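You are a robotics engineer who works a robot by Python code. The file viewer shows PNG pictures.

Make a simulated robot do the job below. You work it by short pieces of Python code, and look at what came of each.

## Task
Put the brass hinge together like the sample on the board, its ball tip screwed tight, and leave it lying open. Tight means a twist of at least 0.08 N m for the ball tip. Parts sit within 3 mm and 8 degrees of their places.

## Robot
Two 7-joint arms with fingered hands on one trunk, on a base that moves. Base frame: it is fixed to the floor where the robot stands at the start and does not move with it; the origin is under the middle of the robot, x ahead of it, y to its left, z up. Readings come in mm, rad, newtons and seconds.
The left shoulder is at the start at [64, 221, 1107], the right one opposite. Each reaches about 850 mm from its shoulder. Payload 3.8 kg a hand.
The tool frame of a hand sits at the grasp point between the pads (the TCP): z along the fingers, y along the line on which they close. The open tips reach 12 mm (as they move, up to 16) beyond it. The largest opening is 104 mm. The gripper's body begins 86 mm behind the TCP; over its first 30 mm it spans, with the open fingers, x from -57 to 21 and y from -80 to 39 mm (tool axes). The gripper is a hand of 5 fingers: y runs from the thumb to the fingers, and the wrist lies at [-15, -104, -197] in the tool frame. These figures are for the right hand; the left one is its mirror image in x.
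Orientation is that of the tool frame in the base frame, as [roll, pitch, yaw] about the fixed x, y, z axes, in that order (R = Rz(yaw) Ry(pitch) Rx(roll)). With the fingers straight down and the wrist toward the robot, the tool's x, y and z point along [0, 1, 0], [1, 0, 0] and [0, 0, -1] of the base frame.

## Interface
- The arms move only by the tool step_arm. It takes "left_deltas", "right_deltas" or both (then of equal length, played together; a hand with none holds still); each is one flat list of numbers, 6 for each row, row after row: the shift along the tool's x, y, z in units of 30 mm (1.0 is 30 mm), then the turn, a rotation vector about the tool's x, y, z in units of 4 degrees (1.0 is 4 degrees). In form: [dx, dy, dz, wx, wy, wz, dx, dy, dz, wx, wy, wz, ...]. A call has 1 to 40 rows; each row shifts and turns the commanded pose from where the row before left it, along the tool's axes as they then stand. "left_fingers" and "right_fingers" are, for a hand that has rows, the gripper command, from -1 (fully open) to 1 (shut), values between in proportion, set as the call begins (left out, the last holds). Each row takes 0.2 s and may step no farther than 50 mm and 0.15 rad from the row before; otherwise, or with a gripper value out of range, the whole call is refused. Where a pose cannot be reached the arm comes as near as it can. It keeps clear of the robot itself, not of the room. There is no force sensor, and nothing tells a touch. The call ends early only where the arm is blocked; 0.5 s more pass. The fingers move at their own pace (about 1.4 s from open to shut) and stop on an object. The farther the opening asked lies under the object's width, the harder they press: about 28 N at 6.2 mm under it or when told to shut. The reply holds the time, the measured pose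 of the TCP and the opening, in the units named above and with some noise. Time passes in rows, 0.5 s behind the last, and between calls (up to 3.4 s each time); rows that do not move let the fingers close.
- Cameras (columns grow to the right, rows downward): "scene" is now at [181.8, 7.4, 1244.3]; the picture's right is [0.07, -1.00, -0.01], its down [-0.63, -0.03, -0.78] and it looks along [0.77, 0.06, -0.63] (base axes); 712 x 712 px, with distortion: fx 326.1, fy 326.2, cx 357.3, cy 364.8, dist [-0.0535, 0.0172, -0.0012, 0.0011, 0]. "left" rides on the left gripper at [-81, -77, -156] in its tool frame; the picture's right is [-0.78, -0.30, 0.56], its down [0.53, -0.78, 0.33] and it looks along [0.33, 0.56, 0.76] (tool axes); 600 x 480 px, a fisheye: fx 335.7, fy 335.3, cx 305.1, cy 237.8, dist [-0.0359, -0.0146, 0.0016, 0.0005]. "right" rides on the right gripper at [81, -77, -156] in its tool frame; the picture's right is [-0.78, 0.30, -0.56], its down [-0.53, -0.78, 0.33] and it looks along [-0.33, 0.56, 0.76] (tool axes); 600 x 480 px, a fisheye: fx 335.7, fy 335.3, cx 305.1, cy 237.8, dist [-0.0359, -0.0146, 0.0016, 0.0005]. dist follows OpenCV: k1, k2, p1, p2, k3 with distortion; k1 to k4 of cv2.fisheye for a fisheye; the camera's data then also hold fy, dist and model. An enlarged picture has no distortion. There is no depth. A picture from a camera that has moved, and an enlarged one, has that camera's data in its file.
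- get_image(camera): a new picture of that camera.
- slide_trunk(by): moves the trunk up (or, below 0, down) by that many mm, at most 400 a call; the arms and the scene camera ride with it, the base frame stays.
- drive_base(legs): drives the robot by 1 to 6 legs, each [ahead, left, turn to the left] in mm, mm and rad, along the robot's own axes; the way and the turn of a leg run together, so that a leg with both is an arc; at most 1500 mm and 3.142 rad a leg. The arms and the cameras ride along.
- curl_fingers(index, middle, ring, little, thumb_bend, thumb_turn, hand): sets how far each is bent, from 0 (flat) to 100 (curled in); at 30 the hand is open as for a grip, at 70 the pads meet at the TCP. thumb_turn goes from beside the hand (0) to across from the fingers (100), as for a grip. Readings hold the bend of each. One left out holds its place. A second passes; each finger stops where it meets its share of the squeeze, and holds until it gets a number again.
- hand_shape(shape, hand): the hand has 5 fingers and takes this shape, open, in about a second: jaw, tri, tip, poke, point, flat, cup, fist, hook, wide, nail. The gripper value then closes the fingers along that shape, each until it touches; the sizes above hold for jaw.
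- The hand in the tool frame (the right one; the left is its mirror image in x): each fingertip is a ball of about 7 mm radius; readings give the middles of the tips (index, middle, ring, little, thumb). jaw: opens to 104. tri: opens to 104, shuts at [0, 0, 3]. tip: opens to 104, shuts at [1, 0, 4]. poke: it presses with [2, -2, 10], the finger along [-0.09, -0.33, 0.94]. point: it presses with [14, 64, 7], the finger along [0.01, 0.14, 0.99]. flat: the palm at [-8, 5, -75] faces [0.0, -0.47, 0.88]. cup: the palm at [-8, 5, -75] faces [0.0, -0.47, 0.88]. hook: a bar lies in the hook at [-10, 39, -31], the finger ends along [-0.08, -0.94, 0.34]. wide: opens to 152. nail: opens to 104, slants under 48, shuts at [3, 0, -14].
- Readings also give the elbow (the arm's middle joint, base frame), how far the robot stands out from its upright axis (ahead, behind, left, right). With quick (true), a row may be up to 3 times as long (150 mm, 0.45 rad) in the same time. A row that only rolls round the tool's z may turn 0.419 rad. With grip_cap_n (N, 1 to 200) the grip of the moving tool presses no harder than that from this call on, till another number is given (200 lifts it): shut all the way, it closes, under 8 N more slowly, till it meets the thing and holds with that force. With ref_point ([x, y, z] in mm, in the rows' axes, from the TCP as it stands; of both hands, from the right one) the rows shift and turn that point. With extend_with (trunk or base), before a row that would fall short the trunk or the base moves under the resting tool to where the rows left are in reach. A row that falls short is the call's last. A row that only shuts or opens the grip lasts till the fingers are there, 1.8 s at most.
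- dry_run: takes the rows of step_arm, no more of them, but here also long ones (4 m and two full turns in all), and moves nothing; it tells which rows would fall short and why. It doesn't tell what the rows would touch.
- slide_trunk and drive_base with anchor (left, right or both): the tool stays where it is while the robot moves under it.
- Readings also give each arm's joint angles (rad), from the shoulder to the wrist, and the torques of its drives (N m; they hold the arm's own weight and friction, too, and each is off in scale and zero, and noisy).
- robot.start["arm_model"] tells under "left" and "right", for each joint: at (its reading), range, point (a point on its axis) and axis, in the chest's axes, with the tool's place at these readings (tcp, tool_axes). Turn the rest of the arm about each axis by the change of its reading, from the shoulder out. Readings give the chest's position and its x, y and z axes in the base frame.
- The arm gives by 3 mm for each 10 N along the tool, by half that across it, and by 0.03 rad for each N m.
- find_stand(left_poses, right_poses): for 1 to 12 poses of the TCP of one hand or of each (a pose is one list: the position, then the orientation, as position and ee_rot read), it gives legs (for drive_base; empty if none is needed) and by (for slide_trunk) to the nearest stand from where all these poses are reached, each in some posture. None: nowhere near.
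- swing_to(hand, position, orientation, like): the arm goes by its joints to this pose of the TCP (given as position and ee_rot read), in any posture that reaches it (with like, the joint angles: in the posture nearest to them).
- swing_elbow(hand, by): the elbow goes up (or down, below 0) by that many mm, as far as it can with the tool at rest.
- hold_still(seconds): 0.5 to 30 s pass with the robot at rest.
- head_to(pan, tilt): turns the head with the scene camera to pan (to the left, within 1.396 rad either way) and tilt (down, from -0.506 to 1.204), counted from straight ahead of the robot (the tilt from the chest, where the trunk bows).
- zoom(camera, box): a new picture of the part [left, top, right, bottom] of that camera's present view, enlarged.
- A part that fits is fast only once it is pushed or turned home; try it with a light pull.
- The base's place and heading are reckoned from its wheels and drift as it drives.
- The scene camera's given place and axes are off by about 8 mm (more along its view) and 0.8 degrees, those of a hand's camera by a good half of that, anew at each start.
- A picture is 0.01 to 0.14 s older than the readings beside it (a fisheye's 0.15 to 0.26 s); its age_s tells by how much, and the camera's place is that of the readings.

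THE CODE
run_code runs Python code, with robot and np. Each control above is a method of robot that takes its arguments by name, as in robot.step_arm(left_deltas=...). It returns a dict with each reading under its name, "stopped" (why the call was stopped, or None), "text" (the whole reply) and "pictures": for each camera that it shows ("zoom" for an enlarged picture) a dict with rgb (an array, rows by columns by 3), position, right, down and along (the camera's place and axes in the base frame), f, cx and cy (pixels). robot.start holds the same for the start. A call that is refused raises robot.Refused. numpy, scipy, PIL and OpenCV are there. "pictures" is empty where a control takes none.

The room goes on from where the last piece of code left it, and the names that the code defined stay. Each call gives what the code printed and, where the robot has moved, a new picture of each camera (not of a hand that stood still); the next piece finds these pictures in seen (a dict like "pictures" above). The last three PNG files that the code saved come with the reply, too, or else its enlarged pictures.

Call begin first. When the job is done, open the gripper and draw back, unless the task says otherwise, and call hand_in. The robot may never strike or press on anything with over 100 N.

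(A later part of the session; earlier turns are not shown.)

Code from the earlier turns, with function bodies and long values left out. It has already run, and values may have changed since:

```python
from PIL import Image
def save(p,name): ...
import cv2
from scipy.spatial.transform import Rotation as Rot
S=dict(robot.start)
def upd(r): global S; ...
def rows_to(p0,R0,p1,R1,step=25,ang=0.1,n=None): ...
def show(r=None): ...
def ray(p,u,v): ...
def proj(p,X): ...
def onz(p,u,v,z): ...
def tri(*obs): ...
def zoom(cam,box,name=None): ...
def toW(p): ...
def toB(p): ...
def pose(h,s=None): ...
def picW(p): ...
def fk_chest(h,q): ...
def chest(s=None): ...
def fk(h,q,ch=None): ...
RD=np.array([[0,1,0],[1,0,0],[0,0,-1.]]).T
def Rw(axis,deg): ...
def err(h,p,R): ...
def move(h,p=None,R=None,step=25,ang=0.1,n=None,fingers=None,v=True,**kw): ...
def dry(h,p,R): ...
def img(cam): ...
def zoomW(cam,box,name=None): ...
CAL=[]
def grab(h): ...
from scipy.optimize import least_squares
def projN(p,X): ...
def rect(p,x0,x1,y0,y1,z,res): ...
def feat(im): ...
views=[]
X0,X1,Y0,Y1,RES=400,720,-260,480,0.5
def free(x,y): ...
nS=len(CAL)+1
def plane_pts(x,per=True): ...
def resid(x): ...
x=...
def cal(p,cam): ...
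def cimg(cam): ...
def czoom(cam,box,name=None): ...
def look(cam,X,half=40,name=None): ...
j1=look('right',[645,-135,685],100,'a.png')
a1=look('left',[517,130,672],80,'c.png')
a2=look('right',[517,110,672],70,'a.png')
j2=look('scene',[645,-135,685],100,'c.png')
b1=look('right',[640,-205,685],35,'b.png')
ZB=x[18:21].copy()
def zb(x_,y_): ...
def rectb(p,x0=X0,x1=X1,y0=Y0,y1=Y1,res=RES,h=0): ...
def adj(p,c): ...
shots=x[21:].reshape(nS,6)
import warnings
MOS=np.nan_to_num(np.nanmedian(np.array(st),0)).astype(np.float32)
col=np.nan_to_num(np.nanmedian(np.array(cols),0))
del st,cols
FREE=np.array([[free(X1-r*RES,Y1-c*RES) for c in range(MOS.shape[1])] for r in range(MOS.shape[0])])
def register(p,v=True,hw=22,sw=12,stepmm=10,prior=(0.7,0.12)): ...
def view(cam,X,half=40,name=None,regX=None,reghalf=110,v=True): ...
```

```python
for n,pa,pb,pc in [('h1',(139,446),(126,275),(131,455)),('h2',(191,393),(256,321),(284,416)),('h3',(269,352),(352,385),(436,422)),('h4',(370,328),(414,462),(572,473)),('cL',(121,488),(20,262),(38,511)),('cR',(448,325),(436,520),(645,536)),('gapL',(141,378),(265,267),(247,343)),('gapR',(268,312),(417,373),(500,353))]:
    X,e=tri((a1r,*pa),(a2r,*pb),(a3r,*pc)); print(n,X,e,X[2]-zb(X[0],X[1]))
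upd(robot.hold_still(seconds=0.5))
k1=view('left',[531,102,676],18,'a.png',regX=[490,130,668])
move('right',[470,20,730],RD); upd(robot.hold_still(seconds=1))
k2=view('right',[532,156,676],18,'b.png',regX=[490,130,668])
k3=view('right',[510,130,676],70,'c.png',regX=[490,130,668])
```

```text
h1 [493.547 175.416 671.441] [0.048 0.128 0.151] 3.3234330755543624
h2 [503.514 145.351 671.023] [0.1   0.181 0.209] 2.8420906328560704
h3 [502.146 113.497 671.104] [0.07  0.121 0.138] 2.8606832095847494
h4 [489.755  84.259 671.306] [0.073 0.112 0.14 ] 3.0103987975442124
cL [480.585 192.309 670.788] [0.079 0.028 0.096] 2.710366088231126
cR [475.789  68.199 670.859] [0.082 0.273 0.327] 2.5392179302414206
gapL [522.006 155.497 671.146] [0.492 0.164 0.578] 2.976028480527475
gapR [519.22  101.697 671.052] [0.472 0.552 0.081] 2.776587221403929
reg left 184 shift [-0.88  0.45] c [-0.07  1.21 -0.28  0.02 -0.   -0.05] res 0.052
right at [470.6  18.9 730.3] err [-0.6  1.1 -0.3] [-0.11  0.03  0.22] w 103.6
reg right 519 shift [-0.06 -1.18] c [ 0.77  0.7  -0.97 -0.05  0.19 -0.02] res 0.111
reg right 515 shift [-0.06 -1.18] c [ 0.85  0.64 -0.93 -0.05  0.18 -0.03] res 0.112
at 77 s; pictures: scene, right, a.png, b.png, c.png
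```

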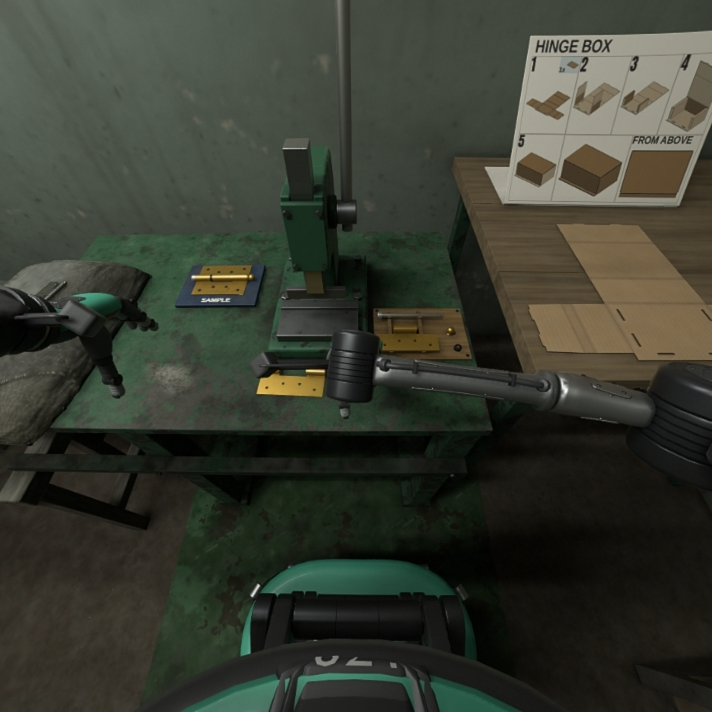

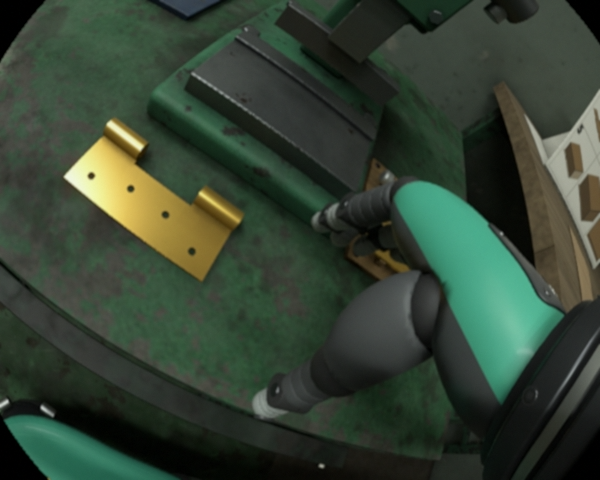

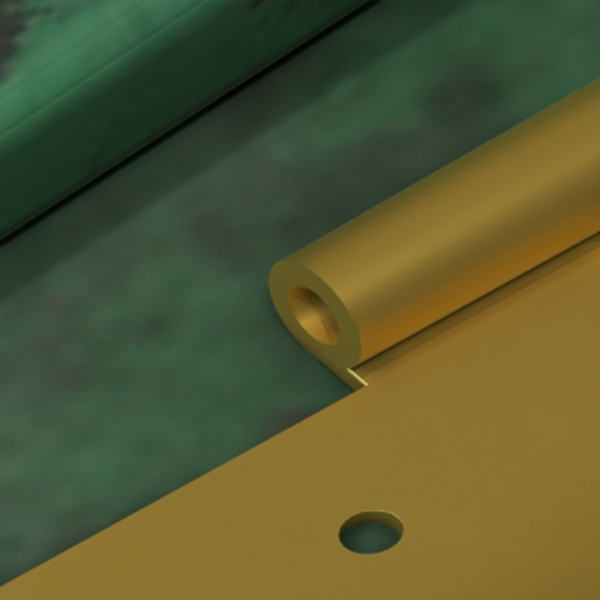

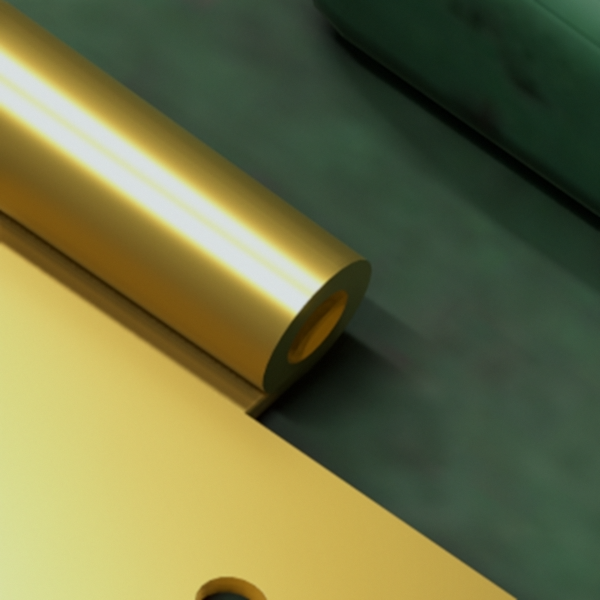

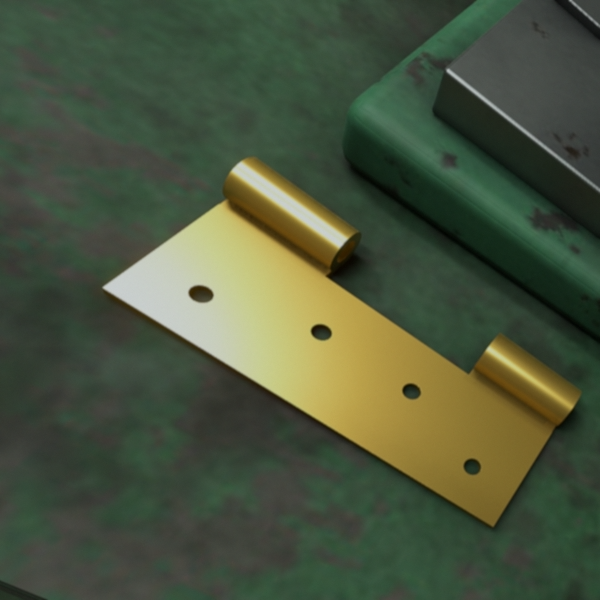

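```python
def onplane(p,u,v,P,n):
    o,d=ray(p,u,v); return o+d*((np.array(P)-o)@n)/(d@n)
cL=np.array([480.585,192.309,670.79]);cR=np.array([475.789,68.199,670.86])
av=(cL-cR)*[1,1,0];av/=np.linalg.norm(av); nv=np.array([av[1],-av[0],0]); O_=(cL+cR)/2; O_[2]=zb(*O_[:2])
loc=lambda P:np.array([(P-O_)@nv,(P-O_)@av,P[2]-zb(P[0],P[1])])
gR=onz(k1,367,385,671.2); gL=onz(k2,245,413,671.1); print('gap corners',loc(gR),loc(gL))
def circ(pts):
    pts=np.array(pts); A=np.c_[2*pts,np.ones(len(pts))]; s=np.linalg.lstsq(A,(pts**2).sum(1),rcond=None)[0]; return s[:2],np.sqrt(s[2]+s[0]**2+s[1]**2)
for p,g,outer,inner in [(k1,gR,[(269,281),(274,266),(290,261),(320,272),(350,305),(360,345),(279,315)],[(289,296),(300,285),(322,295),(339,325),(330,345),(303,327)]),(k2,gL,[(371,272),(362,260),(335,275),(300,310),(272,355),(264,382),(362,300)],[(346,295),(338,290),(312,310),(288,350),(295,362),(325,342)])]:
    for pts in(outer,inner):
        print(circ([loc(onplane(p,*q,g,av))[[0,2]] for q in pts]))
move('right',[560,-130,760],RD); upd(robot.hold_still(seconds=1))
j3=view('right',[635,-110,680],75,'a.png',regX=[510,-100,668])
j3b=look('right',[610,-195,680],35,'b.png')
j3c=look('right',[680,-110,680],75,'c.png')
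```

```text
gap corners [ 41.68  -26.964   2.925] [42.117 26.718  2.93 ]
(array([51.188,  8.049]), np.float64(8.00698411181421))
(array([51.215,  7.778]), np.float64(4.472695311379143))
(array([52.036,  7.203]), np.float64(7.910061692520476))
(array([51.972,  7.132]), np.float64(4.704283643241689))
right at [ 561.4 -127.9  760.3] err [-1.4 -2.1 -0.3] [-0.17 -0.26  0.05] w 103.6
reg right 268 shift [-0.41  0.42] c [-0.51 -0.42 -1.48 -0.05  0.17  0.  ] res 0.067
at 80 s; pictures: scene, right, a.png, b.png, c.png
```

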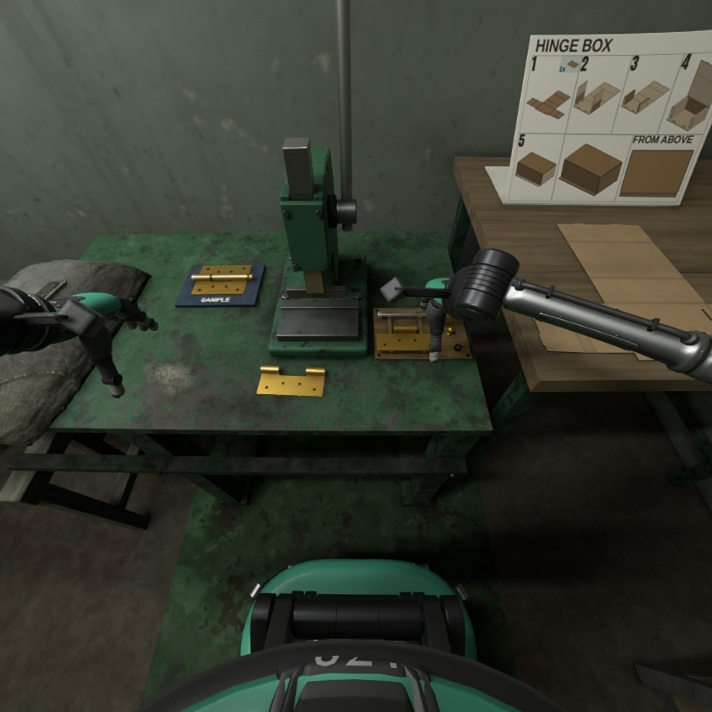

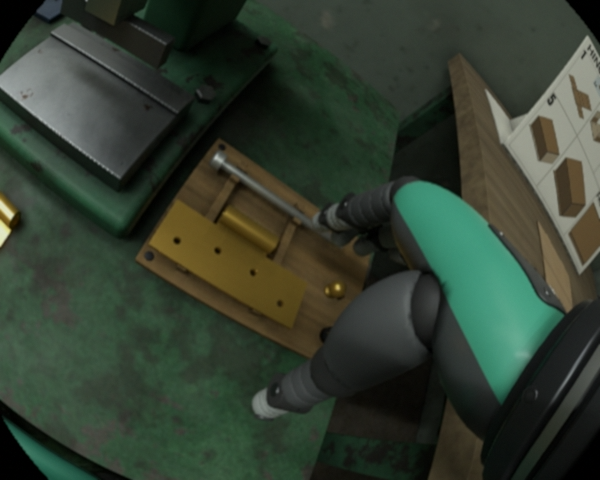

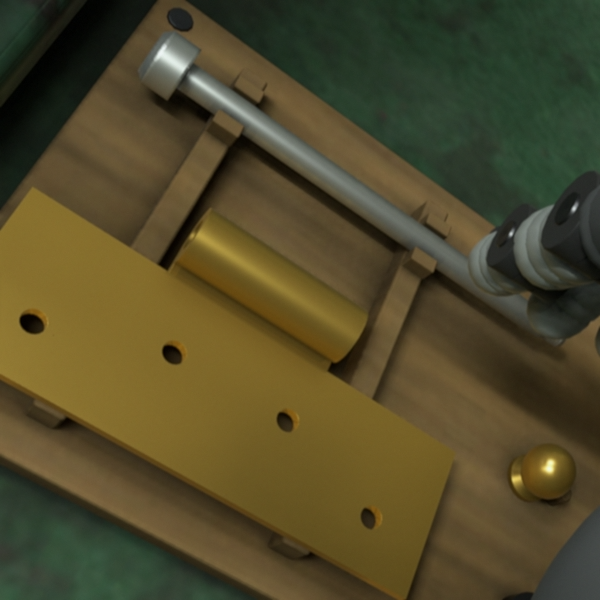

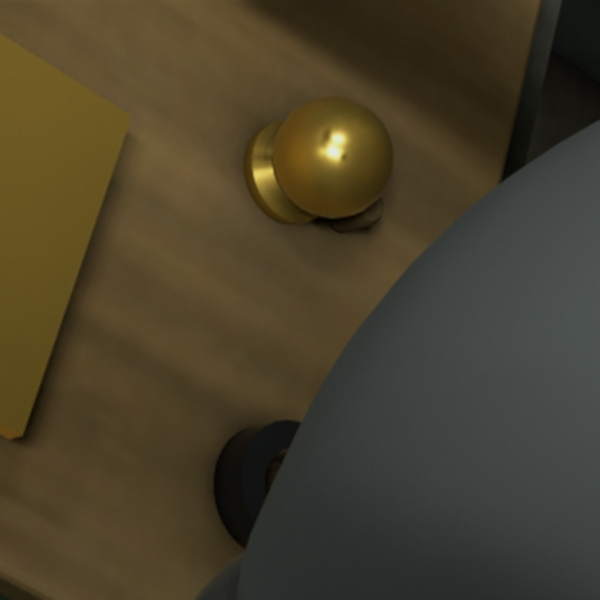

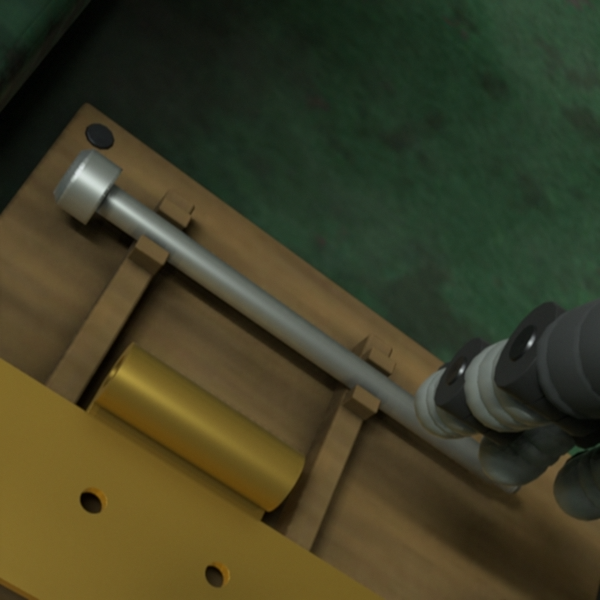

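```python
j3b=adj(j3b,j3['c']); j3c=adj(j3c,j3['c'])
t=dry('right',[500,-150,780],Rw('z',55)@RD); print(t)
move('right',[500,-150,780],Rw('z',55)@RD); upd(robot.hold_still(seconds=1)); show()
j4=view('right',[635,-110,680],80,'a.png',regX=[510,-100,668])
j4b=adj(look('right',[610,-195,680],40,'b.png'),j4['c'])
j4c=adj(look('right',[680,-110,680],80,'c.png'),j4['c'])
```

```text
every row is in reach
right fingertips at the last pose, as now bent (base frame): [[758.0, 50.0, 776.0], [775.0, 51.0, 776.0], [792.0, 50.0, 780.0], [807.0, 48.0, 799.0], [759.0, -67.0, 778.0]]
right at [ 497.9 -150.7  779.5] err [2.1 0.7 0.5] [ 0.33 -0.09 -0.59] w 103.6
left [463.  370.3 831.8] [ 3.141 -0.005  2.14 ] w 103.6 q [-0.068, 0.977, 0.258, 2.302, 0.791, -1.323, 0.478]
right [759.9  -8.  779.4] [-3.134  0.     3.107] w 103.6 q [1.311, 1.096, -1.381, 1.937, 1.401, -0.806, -0.176]
reg right 239 shift [0.26 1.12] c [-0.23 -0.46 -0.24  0.1   0.08  0.09] res 0.051
at 84 s; pictures: scene, right, a.png, b.png, c.png
```

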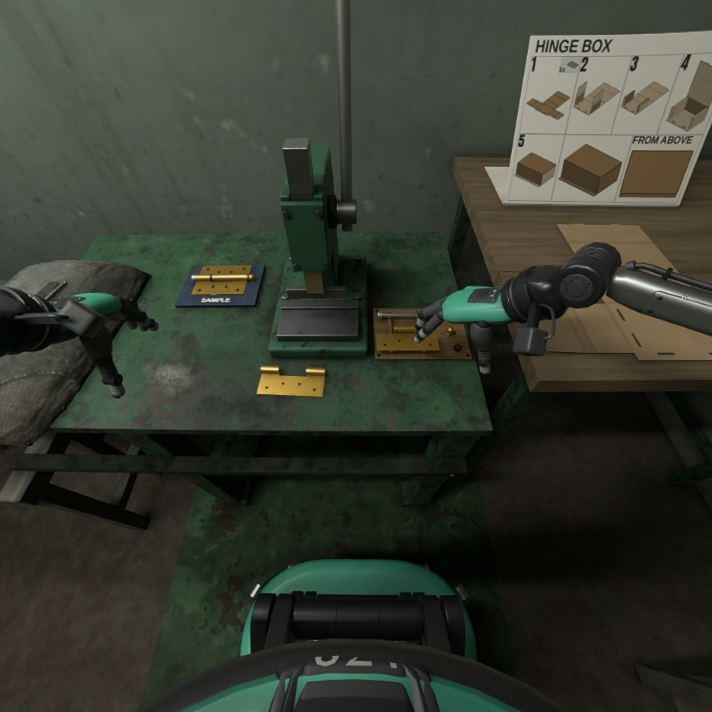

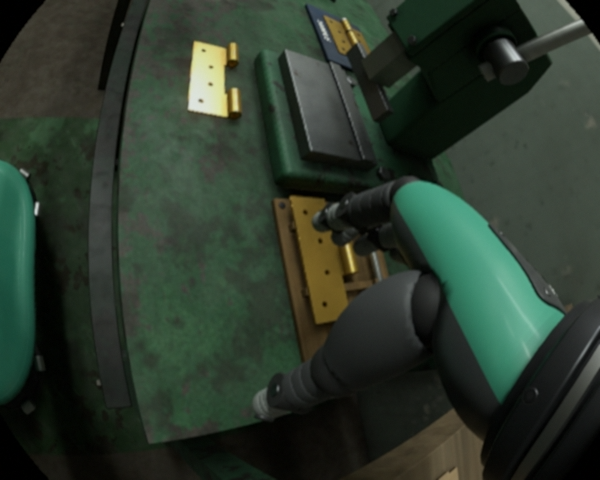

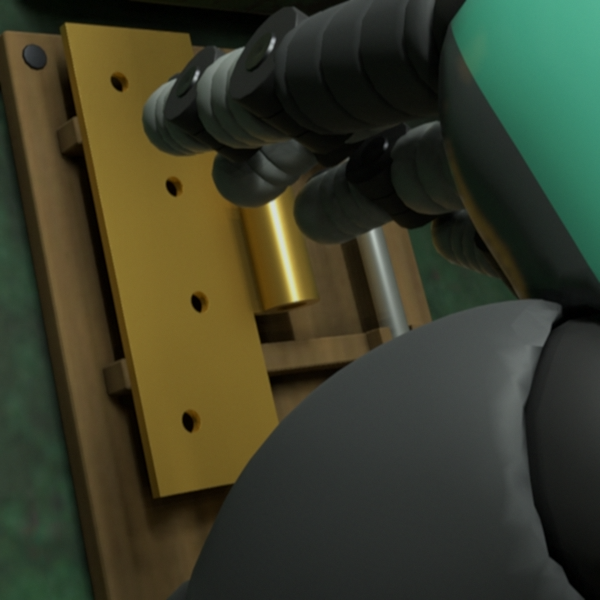

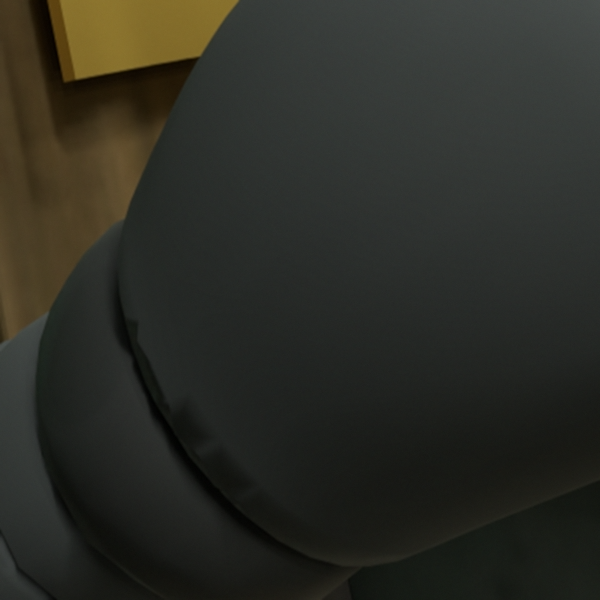

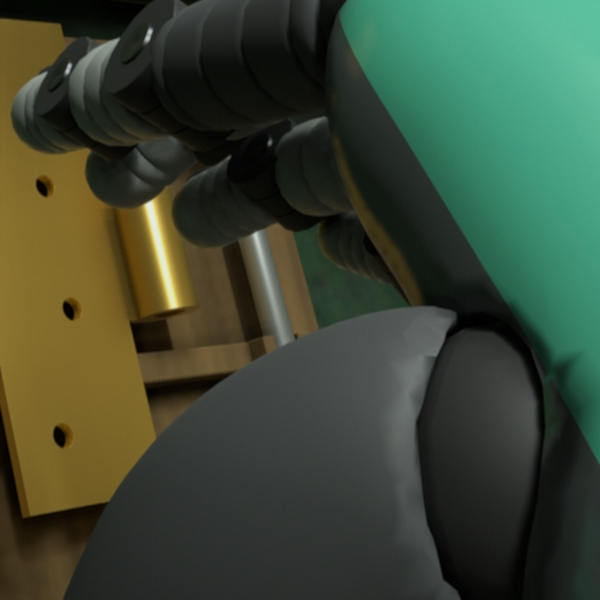

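```python
for n,pa,pb in [('h1',(33,320),(119,81)),('h2',(173,351),(174,186)),('h3',(287,419),(199,301)),('h4',(371,517),(191,420)),('cBL',(34,187),(189,35))]:
    print(n,*tri((j3,*pa),(j4,*pb)))
move('right',[540,-190,800],Rw('z',-30)@RD); upd(robot.hold_still(seconds=1)); show()
j5=view('right',[635,-110,680],80,'a.png',regX=[510,-100,668])
j5b=adj(look('right',[610,-195,680],40,'b.png'),j5['c'])
j5c=adj(look('right',[680,-110,680],80,'c.png'),j5['c'])
```

```text
h1 [584.506 -51.398 689.747] [0.084 0.084]
h2 [595.801 -81.141 689.479] [0.019 0.019]
h3 [ 595.74  -113.034  689.899] [0.113 0.113]
h4 [ 584.576 -142.978  690.536] [0.07 0.07]
cBL [612.796 -35.451 689.758] [0.045 0.045]
right at [ 541.  -192.5  801.9] err [-1.   2.5 -1.9] [-0.1   0.17  0.36] w 103.6
left [463.  370.3 831.8] [ 3.141 -0.005  2.14 ] w 103.6 q [-0.068, 0.976, 0.258, 2.3, 0.791, -1.323, 0.478]
right [818.6 -20.4 801.9] [3.139 0.    1.611] w 103.6 q [1.279, 0.867, -1.304, 1.976, 0.59, -1.593, 1.578]
reg right 282 shift [-0.55  0.48] c [-1.04  2.   -0.71  0.22  0.15  0.14] res 0.116
at 88 s; pictures: scene, right, a.png, b.png, c.png
```

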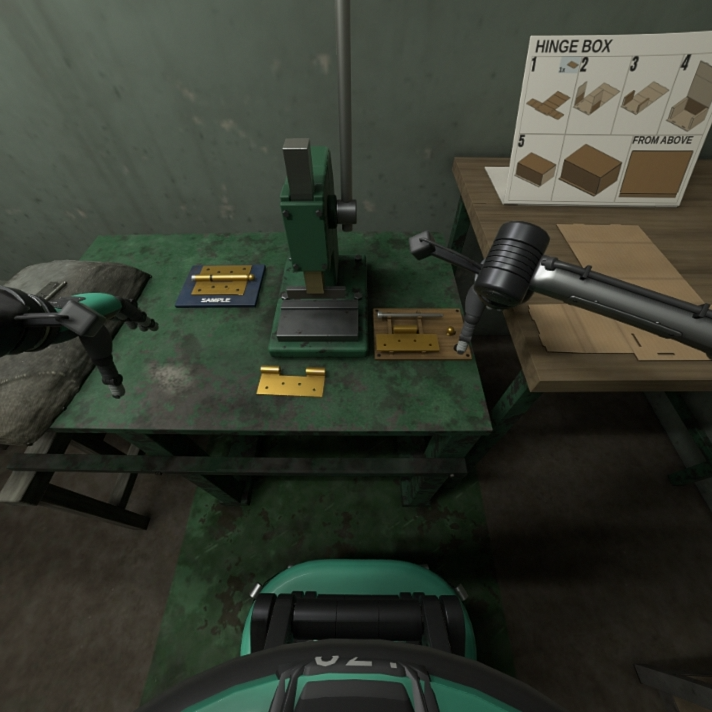

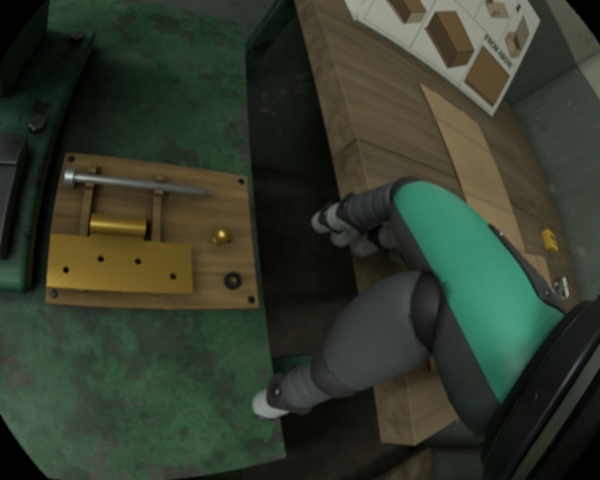

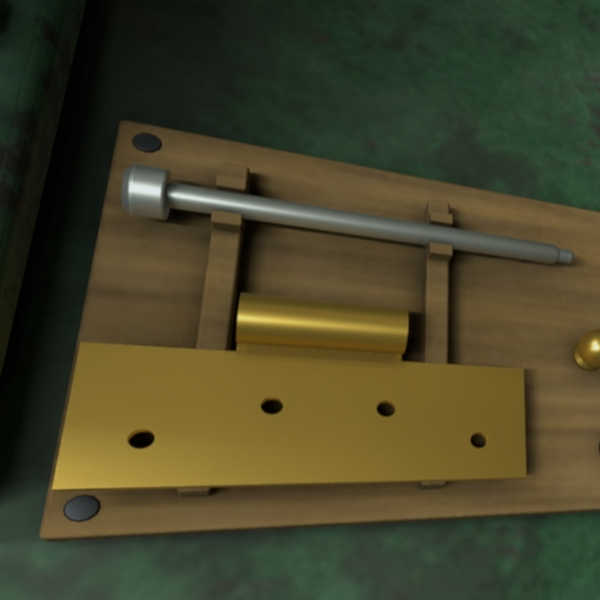

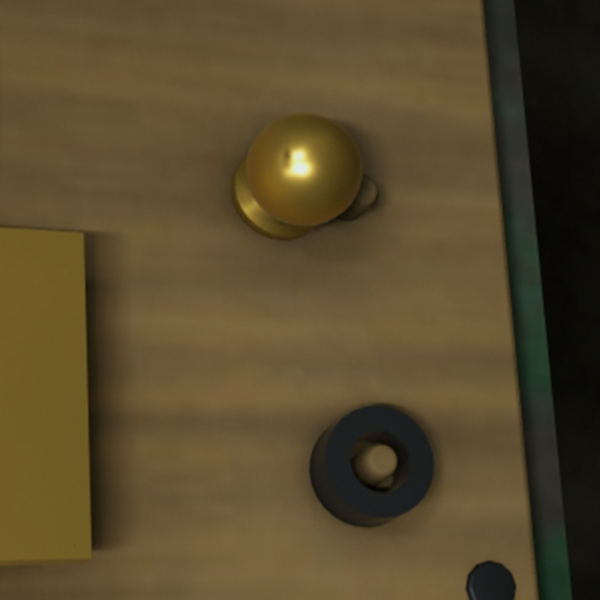

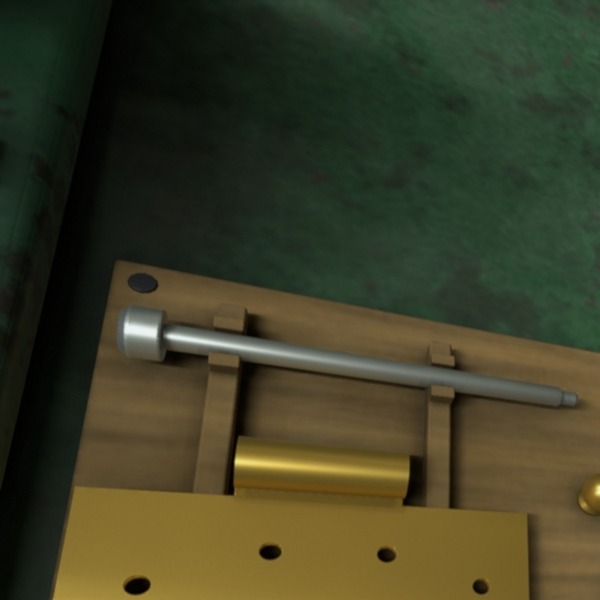

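```python
for n,pa,pb,pc in [('h1',(33,320),(119,81),(141,438)),('h2',(173,351),(174,186),(272,406)),('h3',(287,419),(199,301),(386,409)),('h4',(371,517),(191,420),(478,440)),('cBL',(34,187),(189,35),(80,342))]:
    print(n,*tri((j3,*pa),(j4,*pb),(j5,*pc)))
zB=689.8
for n,p,uv in [('cBR',j3,(453,457)),('cBR',j5,(524,369)),('cFR',j5,(526,473)),('cFR',j4,(158,496)),('cFL',j5,(52,489)),('cFL',j4,(65,22)),('kL',j3,(168,268)),('kR',j3,(328,371)),('kL',j5,(236,351)),('kR',j5,(401,362))]: print(n,onz(p,*uv,zB))
cj=lambda p:cal(picW(p),'x') 
j1r=j1; 
print('ball',tri((j3b,333,157),(j5b,304,170)), tri((j3,548,471),(j5b,304,170),(j1,422,437)))
print('ball',tri((b1,219,310),(j5b,304,170)))
print('peg',tri((j1,404,544),(j5b,379,460)))
print('screw BL',tri((j3,180,19),(j5,147,142)),'FL',tri((j4,34,56),(j5,82,508)))
print('pin head/shaft',tri((j3c,105,200),(j5c,166,336)),'tip',tri((b1,243,127),(j5c,577,400)))
sc=cimg('scene'); rw=cimg('right')
print('table back left',tri((sc,453,157),(cal(CAL[-1]['wide'],'right'),430,55)))
print('table front left',tri((sc,531,381),(cal(CAL[-1]['wide'],'right'),383,404)),tri((sc,531,381),(rw,413,436)))
```

```text
h1 [584.428 -51.443 689.841] [0.104 0.082 0.059]
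h2 [595.321 -81.257 690.002] [0.284 0.094 0.275]
h3 [ 595.344 -113.07   690.318] [0.293 0.064 0.24 ]
h4 [ 584.539 -142.917  690.556] [0.118 0.054 0.115]
cBL [612.6   -35.321 689.943] [0.126 0.252 0.375]
cBR [ 611.67  -159.353  689.8  ]
cBR [ 613.077 -159.764  689.8  ]
cFR [ 572.384 -159.706  689.8  ]
cFR [ 570.578 -159.419  689.8  ]
cFL [570.203 -35.252 689.8  ]
cFL [570.454 -35.143 689.8  ]
kL [613.665 -70.337 689.8  ]
kR [ 613.362 -117.62   689.8  ]
kL [612.84 -70.68 689.8 ]
kR [ 612.706 -117.226  689.8  ]
ball (array([ 625.165, -190.273,  688.432]), array([0.055, 0.055])) (array([ 623.949, -189.101,  691.484]), array([0.858, 0.083, 0.916]))
ball (array([ 626.957, -191.369,  683.833]), array([0.727, 0.727]))
peg (array([ 583.118, -197.699,  690.745]), array([0.138, 0.138]))
screw BL (array([691.491, -39.025, 676.441]), array([0.073, 0.073])) FL (array([567.142, -39.768, 677.414]), array([0.034, 0.034]))
pin head/shaft (array([665.536, -48.873, 688.664]), array([0.212, 0.212])) tip (array([ 666.34 , -180.704,  688.018]), array([1.146, 1.146]))
table back left (array([1199.732, -269.904,  785.171]), array([0.34, 0.34]))
table front left (array([ 432.592, -256.648,  786.687]), array([5.675, 5.675])) (array([ 437.402, -263.565,  795.911]), array([6.858, 6.858]))
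at 88 s; pictures: none, as the robot has not moved
```

```python
def perp(a):
    a=np.array(a,float);a/=np.linalg.norm(a); b=np.cross(a,[0,0,1.] if abs(a[2])<0.9 else [1.,0,0]); b/=np.linalg.norm(b); return a,b,np.cross(a,b)
def ring(c,a,r,n=48):
    a,b,d=perp(a); t=np.linspace(0,2*np.pi,n+1)[:,None]; return np.array(c)+r*(np.cos(t)*b+np.sin(t)*d)
def cyl(p,c0,c1,r):
    c0=np.array(c0,float);c1=np.array(c1,float);a=(c1-c0)/np.linalg.norm(c1-c0)
    v=p['position']-c0; v-=a*(v@a); d=np.linalg.norm(v); v/=d; s=np.cross(a,v); k=r/d
    out=[ring(c0,a,r),ring(c1,a,r)]
    for sg in(1,-1):
        o=r*(k*v+sg*np.sqrt(1-k*k)*s); out.append(np.array([c0+o,c1+o]))
    return out
def sph(p,c,r):
    v=p['position']-np.array(c); d=np.linalg.norm(v); v/=d; return [ring(np.array(c)+v*r*r/d,v,r*np.sqrt(1-(r/d)**2))]
def over(p,curves,name=None,color=(255,0,0),up=1,im=None):
    if im is None: im=cv2.resize(p['rgb'],None,fx=up,fy=up,interpolation=cv2.INTER_CUBIC) if up!=1 else p['rgb'].copy()
    for c in curves:
        uv=((projN(p,np.array(c,float))+0.5)*up-0.5)
        if np.abs(uv).max()>9000: continue
        cv2.polylines(im,[np.round(uv*16).astype(np.int32)],False,color,1,cv2.LINE_AA,4)
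    if name: Image.fromarray(im).save(name)
    return im
def bright(im,g=0.7): return (255*(im/255.)**g).astype(np.uint8)
def tile(ims,name):
    H=max(i.shape[0] for i in ims); Image.fromarray(np.concatenate([np.pad(i,((0,H-i.shape[0]),(0,0),(0,0))) for i in ims],1)).save(name)
Z=np.array([0,0,1.]);zJ=676.3
wt=[onz(j5b,*q,zJ+6) for q in [(380,404),(433,460),(378,515),(324,458)]]; print(circ([w[:2] for w in wt]))
wi=[onz(j5b,*q,zJ+6) for q in [(379,430),(409,460),(379,491),(350,460)]]; print(circ([w[:2] for w in wi]))
wb=[onz(j5b,*q,zJ) for q in [(310,470),(325,510),(362,526),(395,516)]]; print(circ([w[:2] for w in wb]))
bb=[onz(j5b,*q,zJ) for q in [(233,190),(248,224),(280,239),(310,229)]]; print(circ([w[:2] for w in bb]))
bb=[onz(j3b,*q,zJ) for q in [(244,170),(255,205),(290,224),(315,218),(262,128)]]; print(circ([w[:2] for w in bb]))
WC=np.array([*circ([w[:2] for w in wt])[0],zJ]); BC=np.array([624.6,-189.6,690.])
ims=[]
for p in(j5b,j3b,b1):
    ims.append(bright(over(p,cyl(p,WC,WC+6*Z,8)+sph(p,BC,8.3)+cyl(p,[*BC[:2],zJ],[*BC[:2],zJ+2],7.2))))
tile(ims,'a.png')
ims=[]
h0=np.array([665.7,-49,688.5]);dv=np.array([0,-1,0.])
for p in(j5c,j3c,b1):
    ims.append(bright(over(p,cyl(p,h0-10*dv,h0,7.5)+cyl(p,h0,h0+124.5*dv,4)+cyl(p,h0+124.5*dv,h0+131.5*dv,2.8))))
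tile(ims,'b.png')
```

```text
(array([ 585.452, -201.262]), np.float64(7.9549296064733594))
(array([ 585.25 , -201.313]), np.float64(4.338025669041486))
(array([ 584.855, -201.052]), np.float64(7.557089092808261))
(array([ 625.77 , -191.023]), np.float64(6.585999832047246))
(array([ 626.235, -191.432]), np.float64(7.034344995370429))
at 88 s; pictures: a.png, b.png
```

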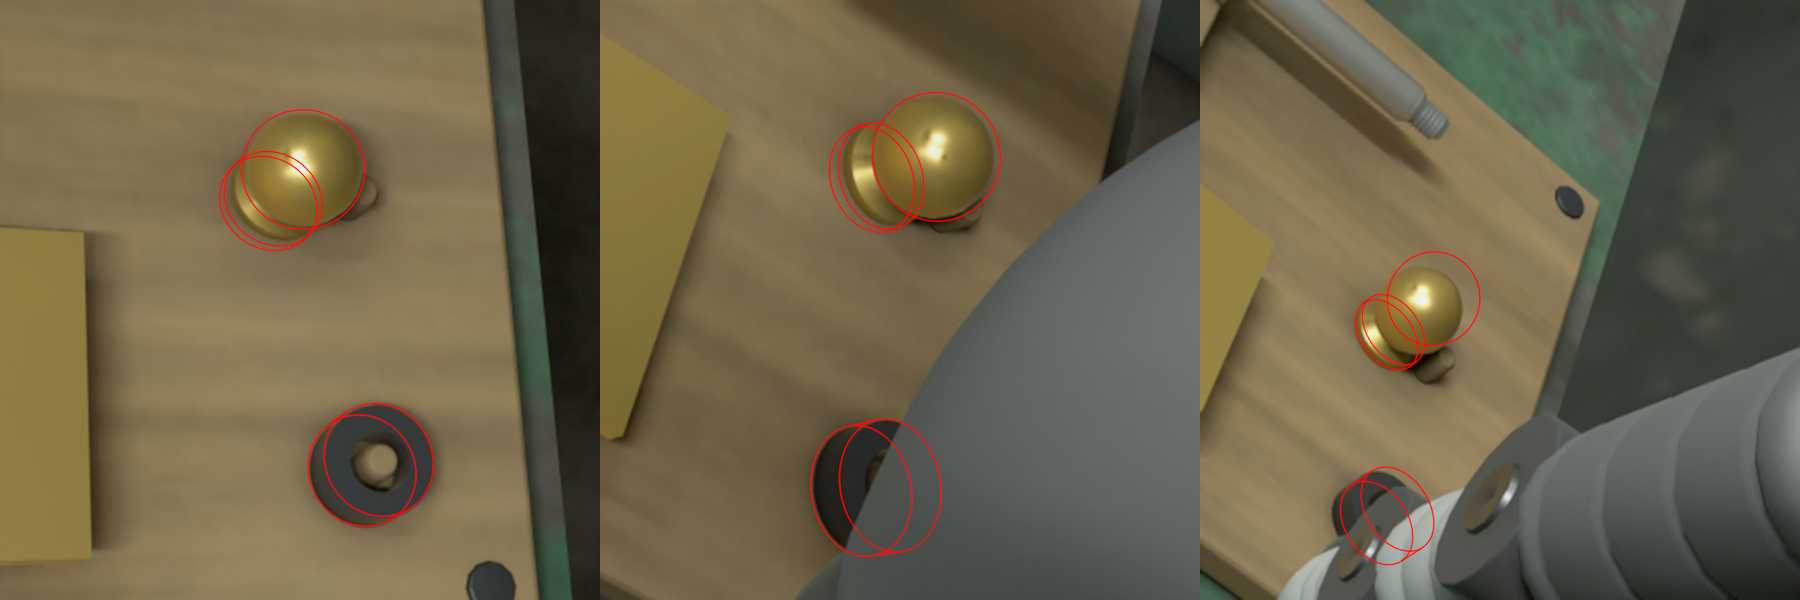

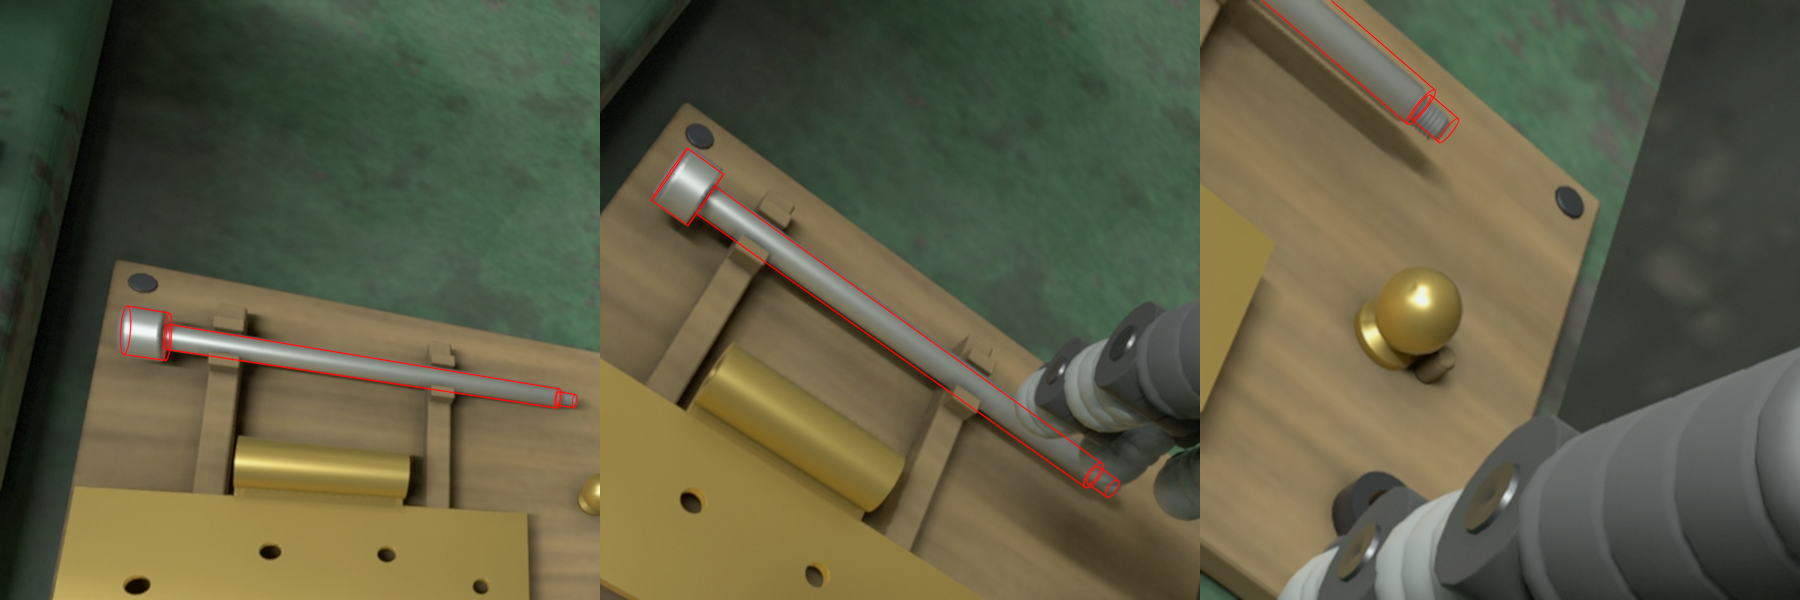

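```python
move('right',[470,-60,800],RD)
move('right',[460,60,790],RD)
def tips(h): return np.array(S[h+'_fingertips'])
ims=[]
for shp in('tip','nail','tri'):
    upd(robot.hand_shape(shape=shp,hand='right')); print(shp,'open',S['right_width'],S['right_bend'],S['right_fingertips'])
    for f in(0.4,0.7):
        upd(robot.step_arm(right_deltas=[0]*6,right_fingers=f)); print(f,S['right_width'],S['right_bend'],S['right_fingertips'])
    p=look('left',pose('right')[0]+[0,0,30],75); ims.append(bright(p['rgb']))
tile(ims,'a.png')
```

```text
right at [468.7 -58.3 800. ] err [ 1.3 -1.7  0. ] [-0.11  0.38  0.28] w 103.6
right at [459.8  59.4 788. ] err [0.2 0.6 2. ] [-0.17 -0.15 -0.18] w 103.6
tip open 97.6 [31.0, 90.0, 93.0, 93.0, 33.0, 97.0] [[0.3, 58.4, 1.8], [-9.6, -3.6, -42.6], [-25.1, -7.2, -52.0], [-36.1, -8.4, -56.4], [-0.4, -58.8, 1.8]]
0.4 28.7 [62.0, 93.0, 96.0, 97.0, 59.0, 100.0] [[1.8, 17.5, 3.6], [-8.4, -4.0, -48.5], [-24.9, -6.9, -55.9], [-36.2, -7.7, -62.5], [-0.3, -19.9, 2.1]]
0.7 13.2 [64.0, 93.0, 95.0, 96.0, 65.0, 100.0] [[1.3, 13.5, 3.9], [-9.7, -4.0, -47.0], [-24.9, -7.8, -54.4], [-37.0, -7.7, -61.9], [0.0, -14.6, 3.6]]
nail open 90.4 [31.0, 93.0, 95.0, 96.0, 35.0, 98.0] [[0.2, 57.5, 2.2], [-9.7, -4.0, -47.0], [-24.9, -7.8, -54.4], [-35.4, -7.8, -62.2], [1.1, -58.1, 1.6]]
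0.4 31.3 [70.0, 93.0, 95.0, 96.0, 50.0, 100.0] [[2.5, 22.1, -13.9], [-9.7, -4.0, -47.0], [-24.6, -8.7, -54.8], [-37.5, -8.0, -60.8], [2.7, -22.9, -14.8]]
0.7 14.5 [74.0, 94.0, 96.0, 96.0, 50.0, 100.0] [[3.0, 13.0, -15.2], [-8.3, -3.7, -48.0], [-24.9, -7.2, -55.9], [-36.4, -8.1, -62.3], [2.8, -15.3, -15.0]]
tri open 93.8 [33.0, 35.0, 95.0, 96.0, 35.0, 97.0] [[7.4, 55.2, 4.3], [-9.1, 52.1, 4.9], [-24.8, -6.6, -55.0], [-37.6, -7.5, -62.2], [1.8, -56.9, 1.4]]
0.4 29.7 [59.0, 59.0, 95.0, 96.0, 58.0, 100.0] [[9.7, 21.5, 4.3], [-9.1, 21.8, 3.9], [-24.8, -6.6, -55.0], [-35.6, -8.0, -62.1], [-0.5, -21.9, 2.7]]
0.7 14.6 [66.0, 65.0, 95.0, 96.0, 65.0, 100.0] [[9.3, 13.2, 4.0], [-9.0, 14.1, 2.8], [-24.9, -8.0, -56.0], [-35.6, -8.0, -62.1], [-0.8, -13.3, 1.7]]
at 104 s; pictures: scene, right, a.png
```

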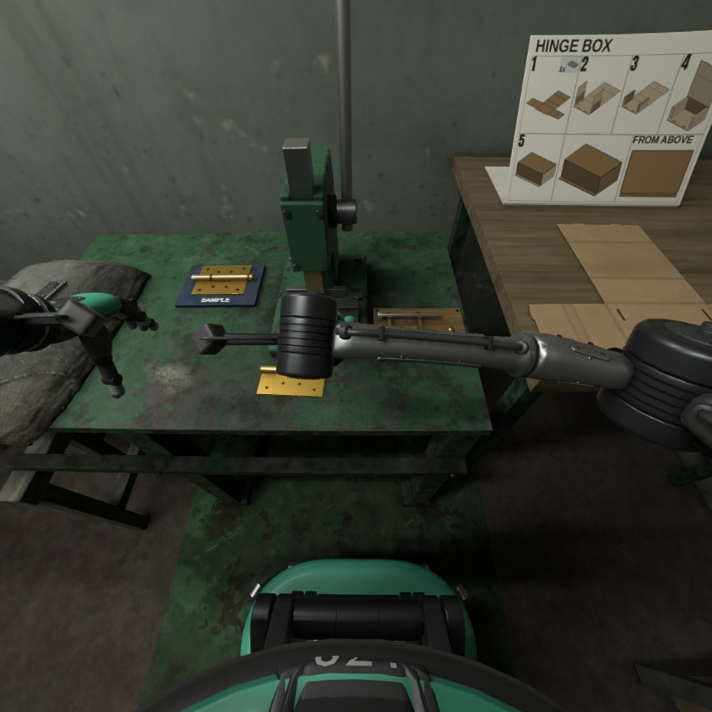

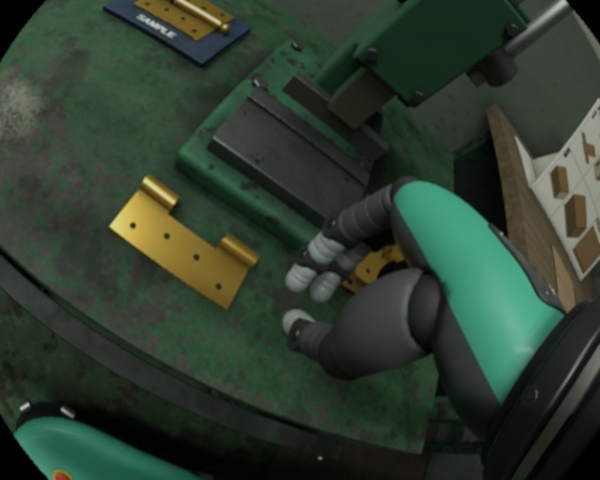

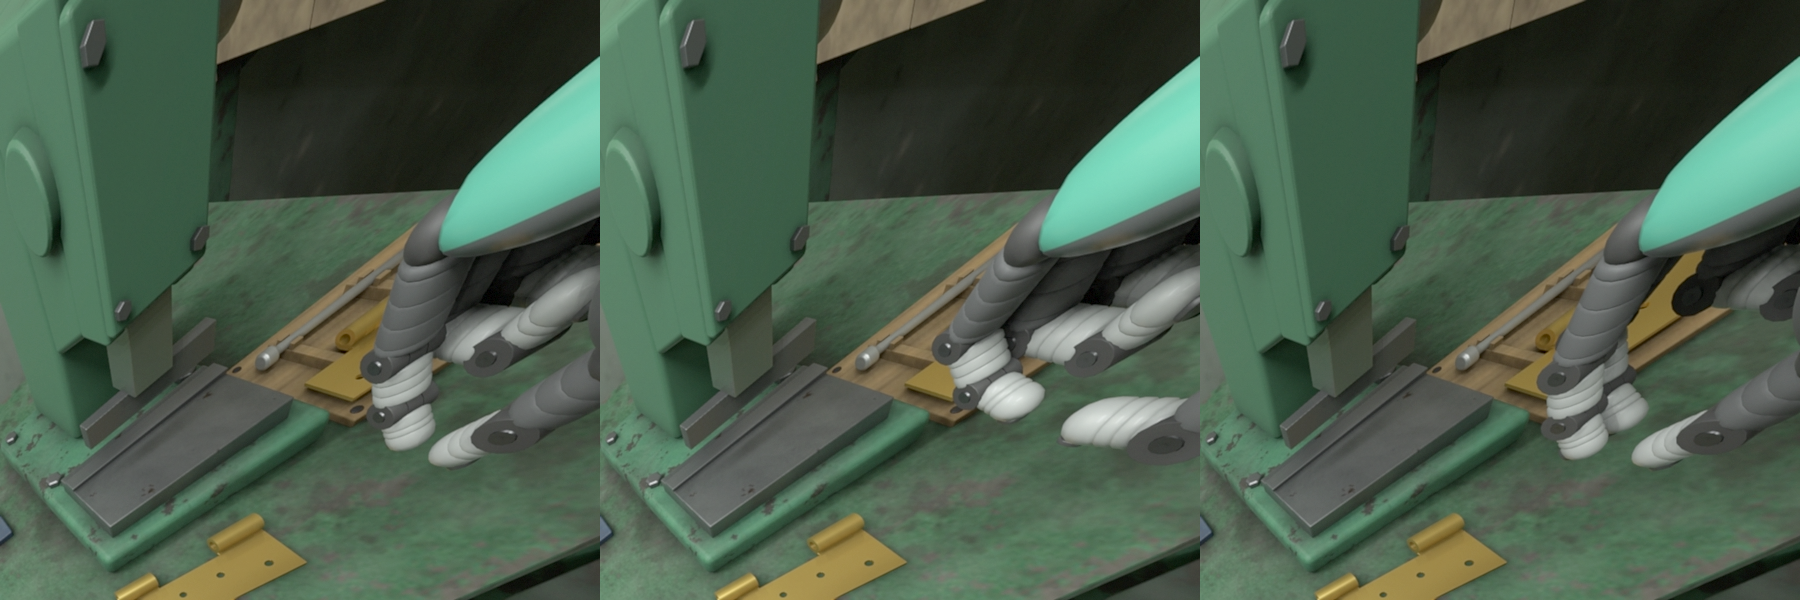

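```python
def nudge(h,d=(0,0,0),rv=(0,0,0),n=1,extra=0,v=False,**kw):
    "shift (mm) and turn (deg) the commanded pose, in the working frame"
    p0,R0=pose(h)
    rows=rows_to(p0,R0,p0+np.array(d,float),Rot.from_rotvec(np.radians(rv)).as_matrix()@R0,n=n)+[0.]*6*extra
    if 'fingers' in kw: kw[h+'_fingers']=kw.pop('fingers')
    r=upd(robot.step_arm(**{h+'_deltas':rows},**kw))
    if v: print(h,'moved',np.round(pose(h)[0]-p0,2),'at',np.round(pose(h)[0],1))
    return r
move('right',[485,-20,720],RD)
upd(robot.hold_still(seconds=1)); p0=pose('right')[0]; print(p0)
tot=np.zeros(3)
for d in [(0,.3,0)]*5+[(0,-.3,0)]*6+[(.3,0,0)]*4+[(0,0,-.3)]*5+[(0,0,.3)]*4+[(0,0,0)]*2:
    nudge('right',d); tot+=d
    c=cimg('right')['position']
    print(tot,pose('right')[0]-p0,S['right_ee_rot'],S['chest position'])
```

```text
right at [485.8 -20.2 721. ] err [-0.8  0.2 -1. ] [ 0.23 -0.38 -0.24] w 13.3
[484.935 -19.537 722.9  ]
[0.  0.3 0. ] [ 0.054  0.084 -0.3  ] [-3.137, 0.006, 2.143] [285.2, -132.8, 1102.1]
[0.  0.6 0. ] [ 0.76  0.82 -2.2 ] [-3.137, 0.006, 2.143] [285.2, -132.8, 1102.1]
[0.  0.9 0. ] [ 0.147  0.974 -1.   ] [-3.137, 0.006, 2.143] [285.2, -132.8, 1102.1]
[0.  1.2 0. ] [ 1.06   1.103 -0.8  ] [-3.137, 0.006, 2.143] [285.2, -132.8, 1102.1]
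[0.  1.5 0. ] [ 1.029  1.241 -0.7  ] [-3.137, 0.006, 2.143] [285.2, -132.8, 1102.1]
[0.  1.2 0. ] [ 1.083  1.325 -0.7  ] [-3.137, 0.006, 2.143] [285.2, -132.8, 1102.1]
[0.  0.9 0. ] [ 1.083  1.325 -0.7  ] [-3.137, 0.006, 2.143] [285.2, -132.8, 1102.1]
[0.  0.6 0. ] [ 0.999  1.379 -0.7  ] [-3.137, 0.006, 2.143] [285.2, -132.8, 1102.1]
[0.  0.3 0. ] [ 0.999  1.379 -0.7  ] [-3.137, 0.006, 2.143] [285.2, -132.8, 1102.1]
[ 0. -0.  0.] [ 1.51  -0.608 -0.5  ] [-3.137, 0.006, 2.143] [285.2, -132.8, 1102.1]
[ 0.  -0.3  0. ] [ 1.426 -0.554 -0.5  ] [-3.137, 0.006, 2.143] [285.2, -132.8, 1102.1]
[ 0.3 -0.3  0. ] [ 1.426 -0.554 -0.5  ] [-3.137, 0.006, 2.143] [285.2, -132.8, 1102.1]
[ 0.6 -0.3  0. ] [ 0.78  -1.566 -1.2  ] [-3.137, 0.006, 2.143] [285.2, -132.8, 1102.1]
[ 0.9 -0.3  0. ] [ 0.78  -1.566 -1.1  ] [-3.137, 0.006, 2.143] [285.2, -132.8, 1102.1]
[ 1.2 -0.3  0. ] [ 1.243  0.275 -0.9  ] [-3.135, 0.006, 2.143] [285.2, -132.8, 1102.1]
[ 1.2 -0.3 -0.3] [ 1.481  0.834 -1.5  ] [-3.137, 0.006, 2.143] [285.2, -132.8, 1102.1]
[ 1.2 -0.3 -0.6] [ 1.374  0.666 -1.6  ] [-3.137, 0.006, 2.143] [285.2, -132.8, 1102.1]
[ 1.2 -0.3 -0.9] [ 1.627  0.504 -1.9  ] [-3.137, 0.006, 2.143] [285.2, -132.8, 1102.1]
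[ 1.2 -0.3 -1.2] [ 1.817 -0.685 -1.5  ] [-3.137, 0.006, 2.143] [285.2, -132.8, 1102.1]
[ 1.2 -0.3 -1.5] [ 1.871 -0.601 -1.6  ] [-3.137, 0.006, 2.143] [285.2, -132.8, 1102.1]
[ 1.2 -0.3 -1.2] [ 1.955 -0.654 -1.9  ] [-3.137, 0.006, 2.143] [285.2, -132.8, 1102.1]
[ 1.2 -0.3 -0.9] [ 1.244  1.578 -2.5  ] [-3.135, 0.006, 2.143] [285.2, -132.8, 1102.1]
[ 1.2 -0.3 -0.6] [ 1.413  1.471 -2.4  ] [-3.137, 0.006, 2.143] [285.2, -132.8, 1102.1]
[ 1.2 -0.3 -0.3] [ 1.413  1.471 -2.4  ] [-3.137, 0.006, 2.143] [285.2, -132.8, 1102.1]
[ 1.2 -0.3 -0.3] [ 1.444  1.333 -2.4  ] [-3.137, 0.006, 2.143] [285.2, -132.8, 1102.1]
[ 1.2 -0.3 -0.3] [ 1.444  1.333 -2.5  ] [-3.137, 0.006, 2.143] [285.2, -132.8, 1102.1]
at 116 s; pictures: scene, right
```

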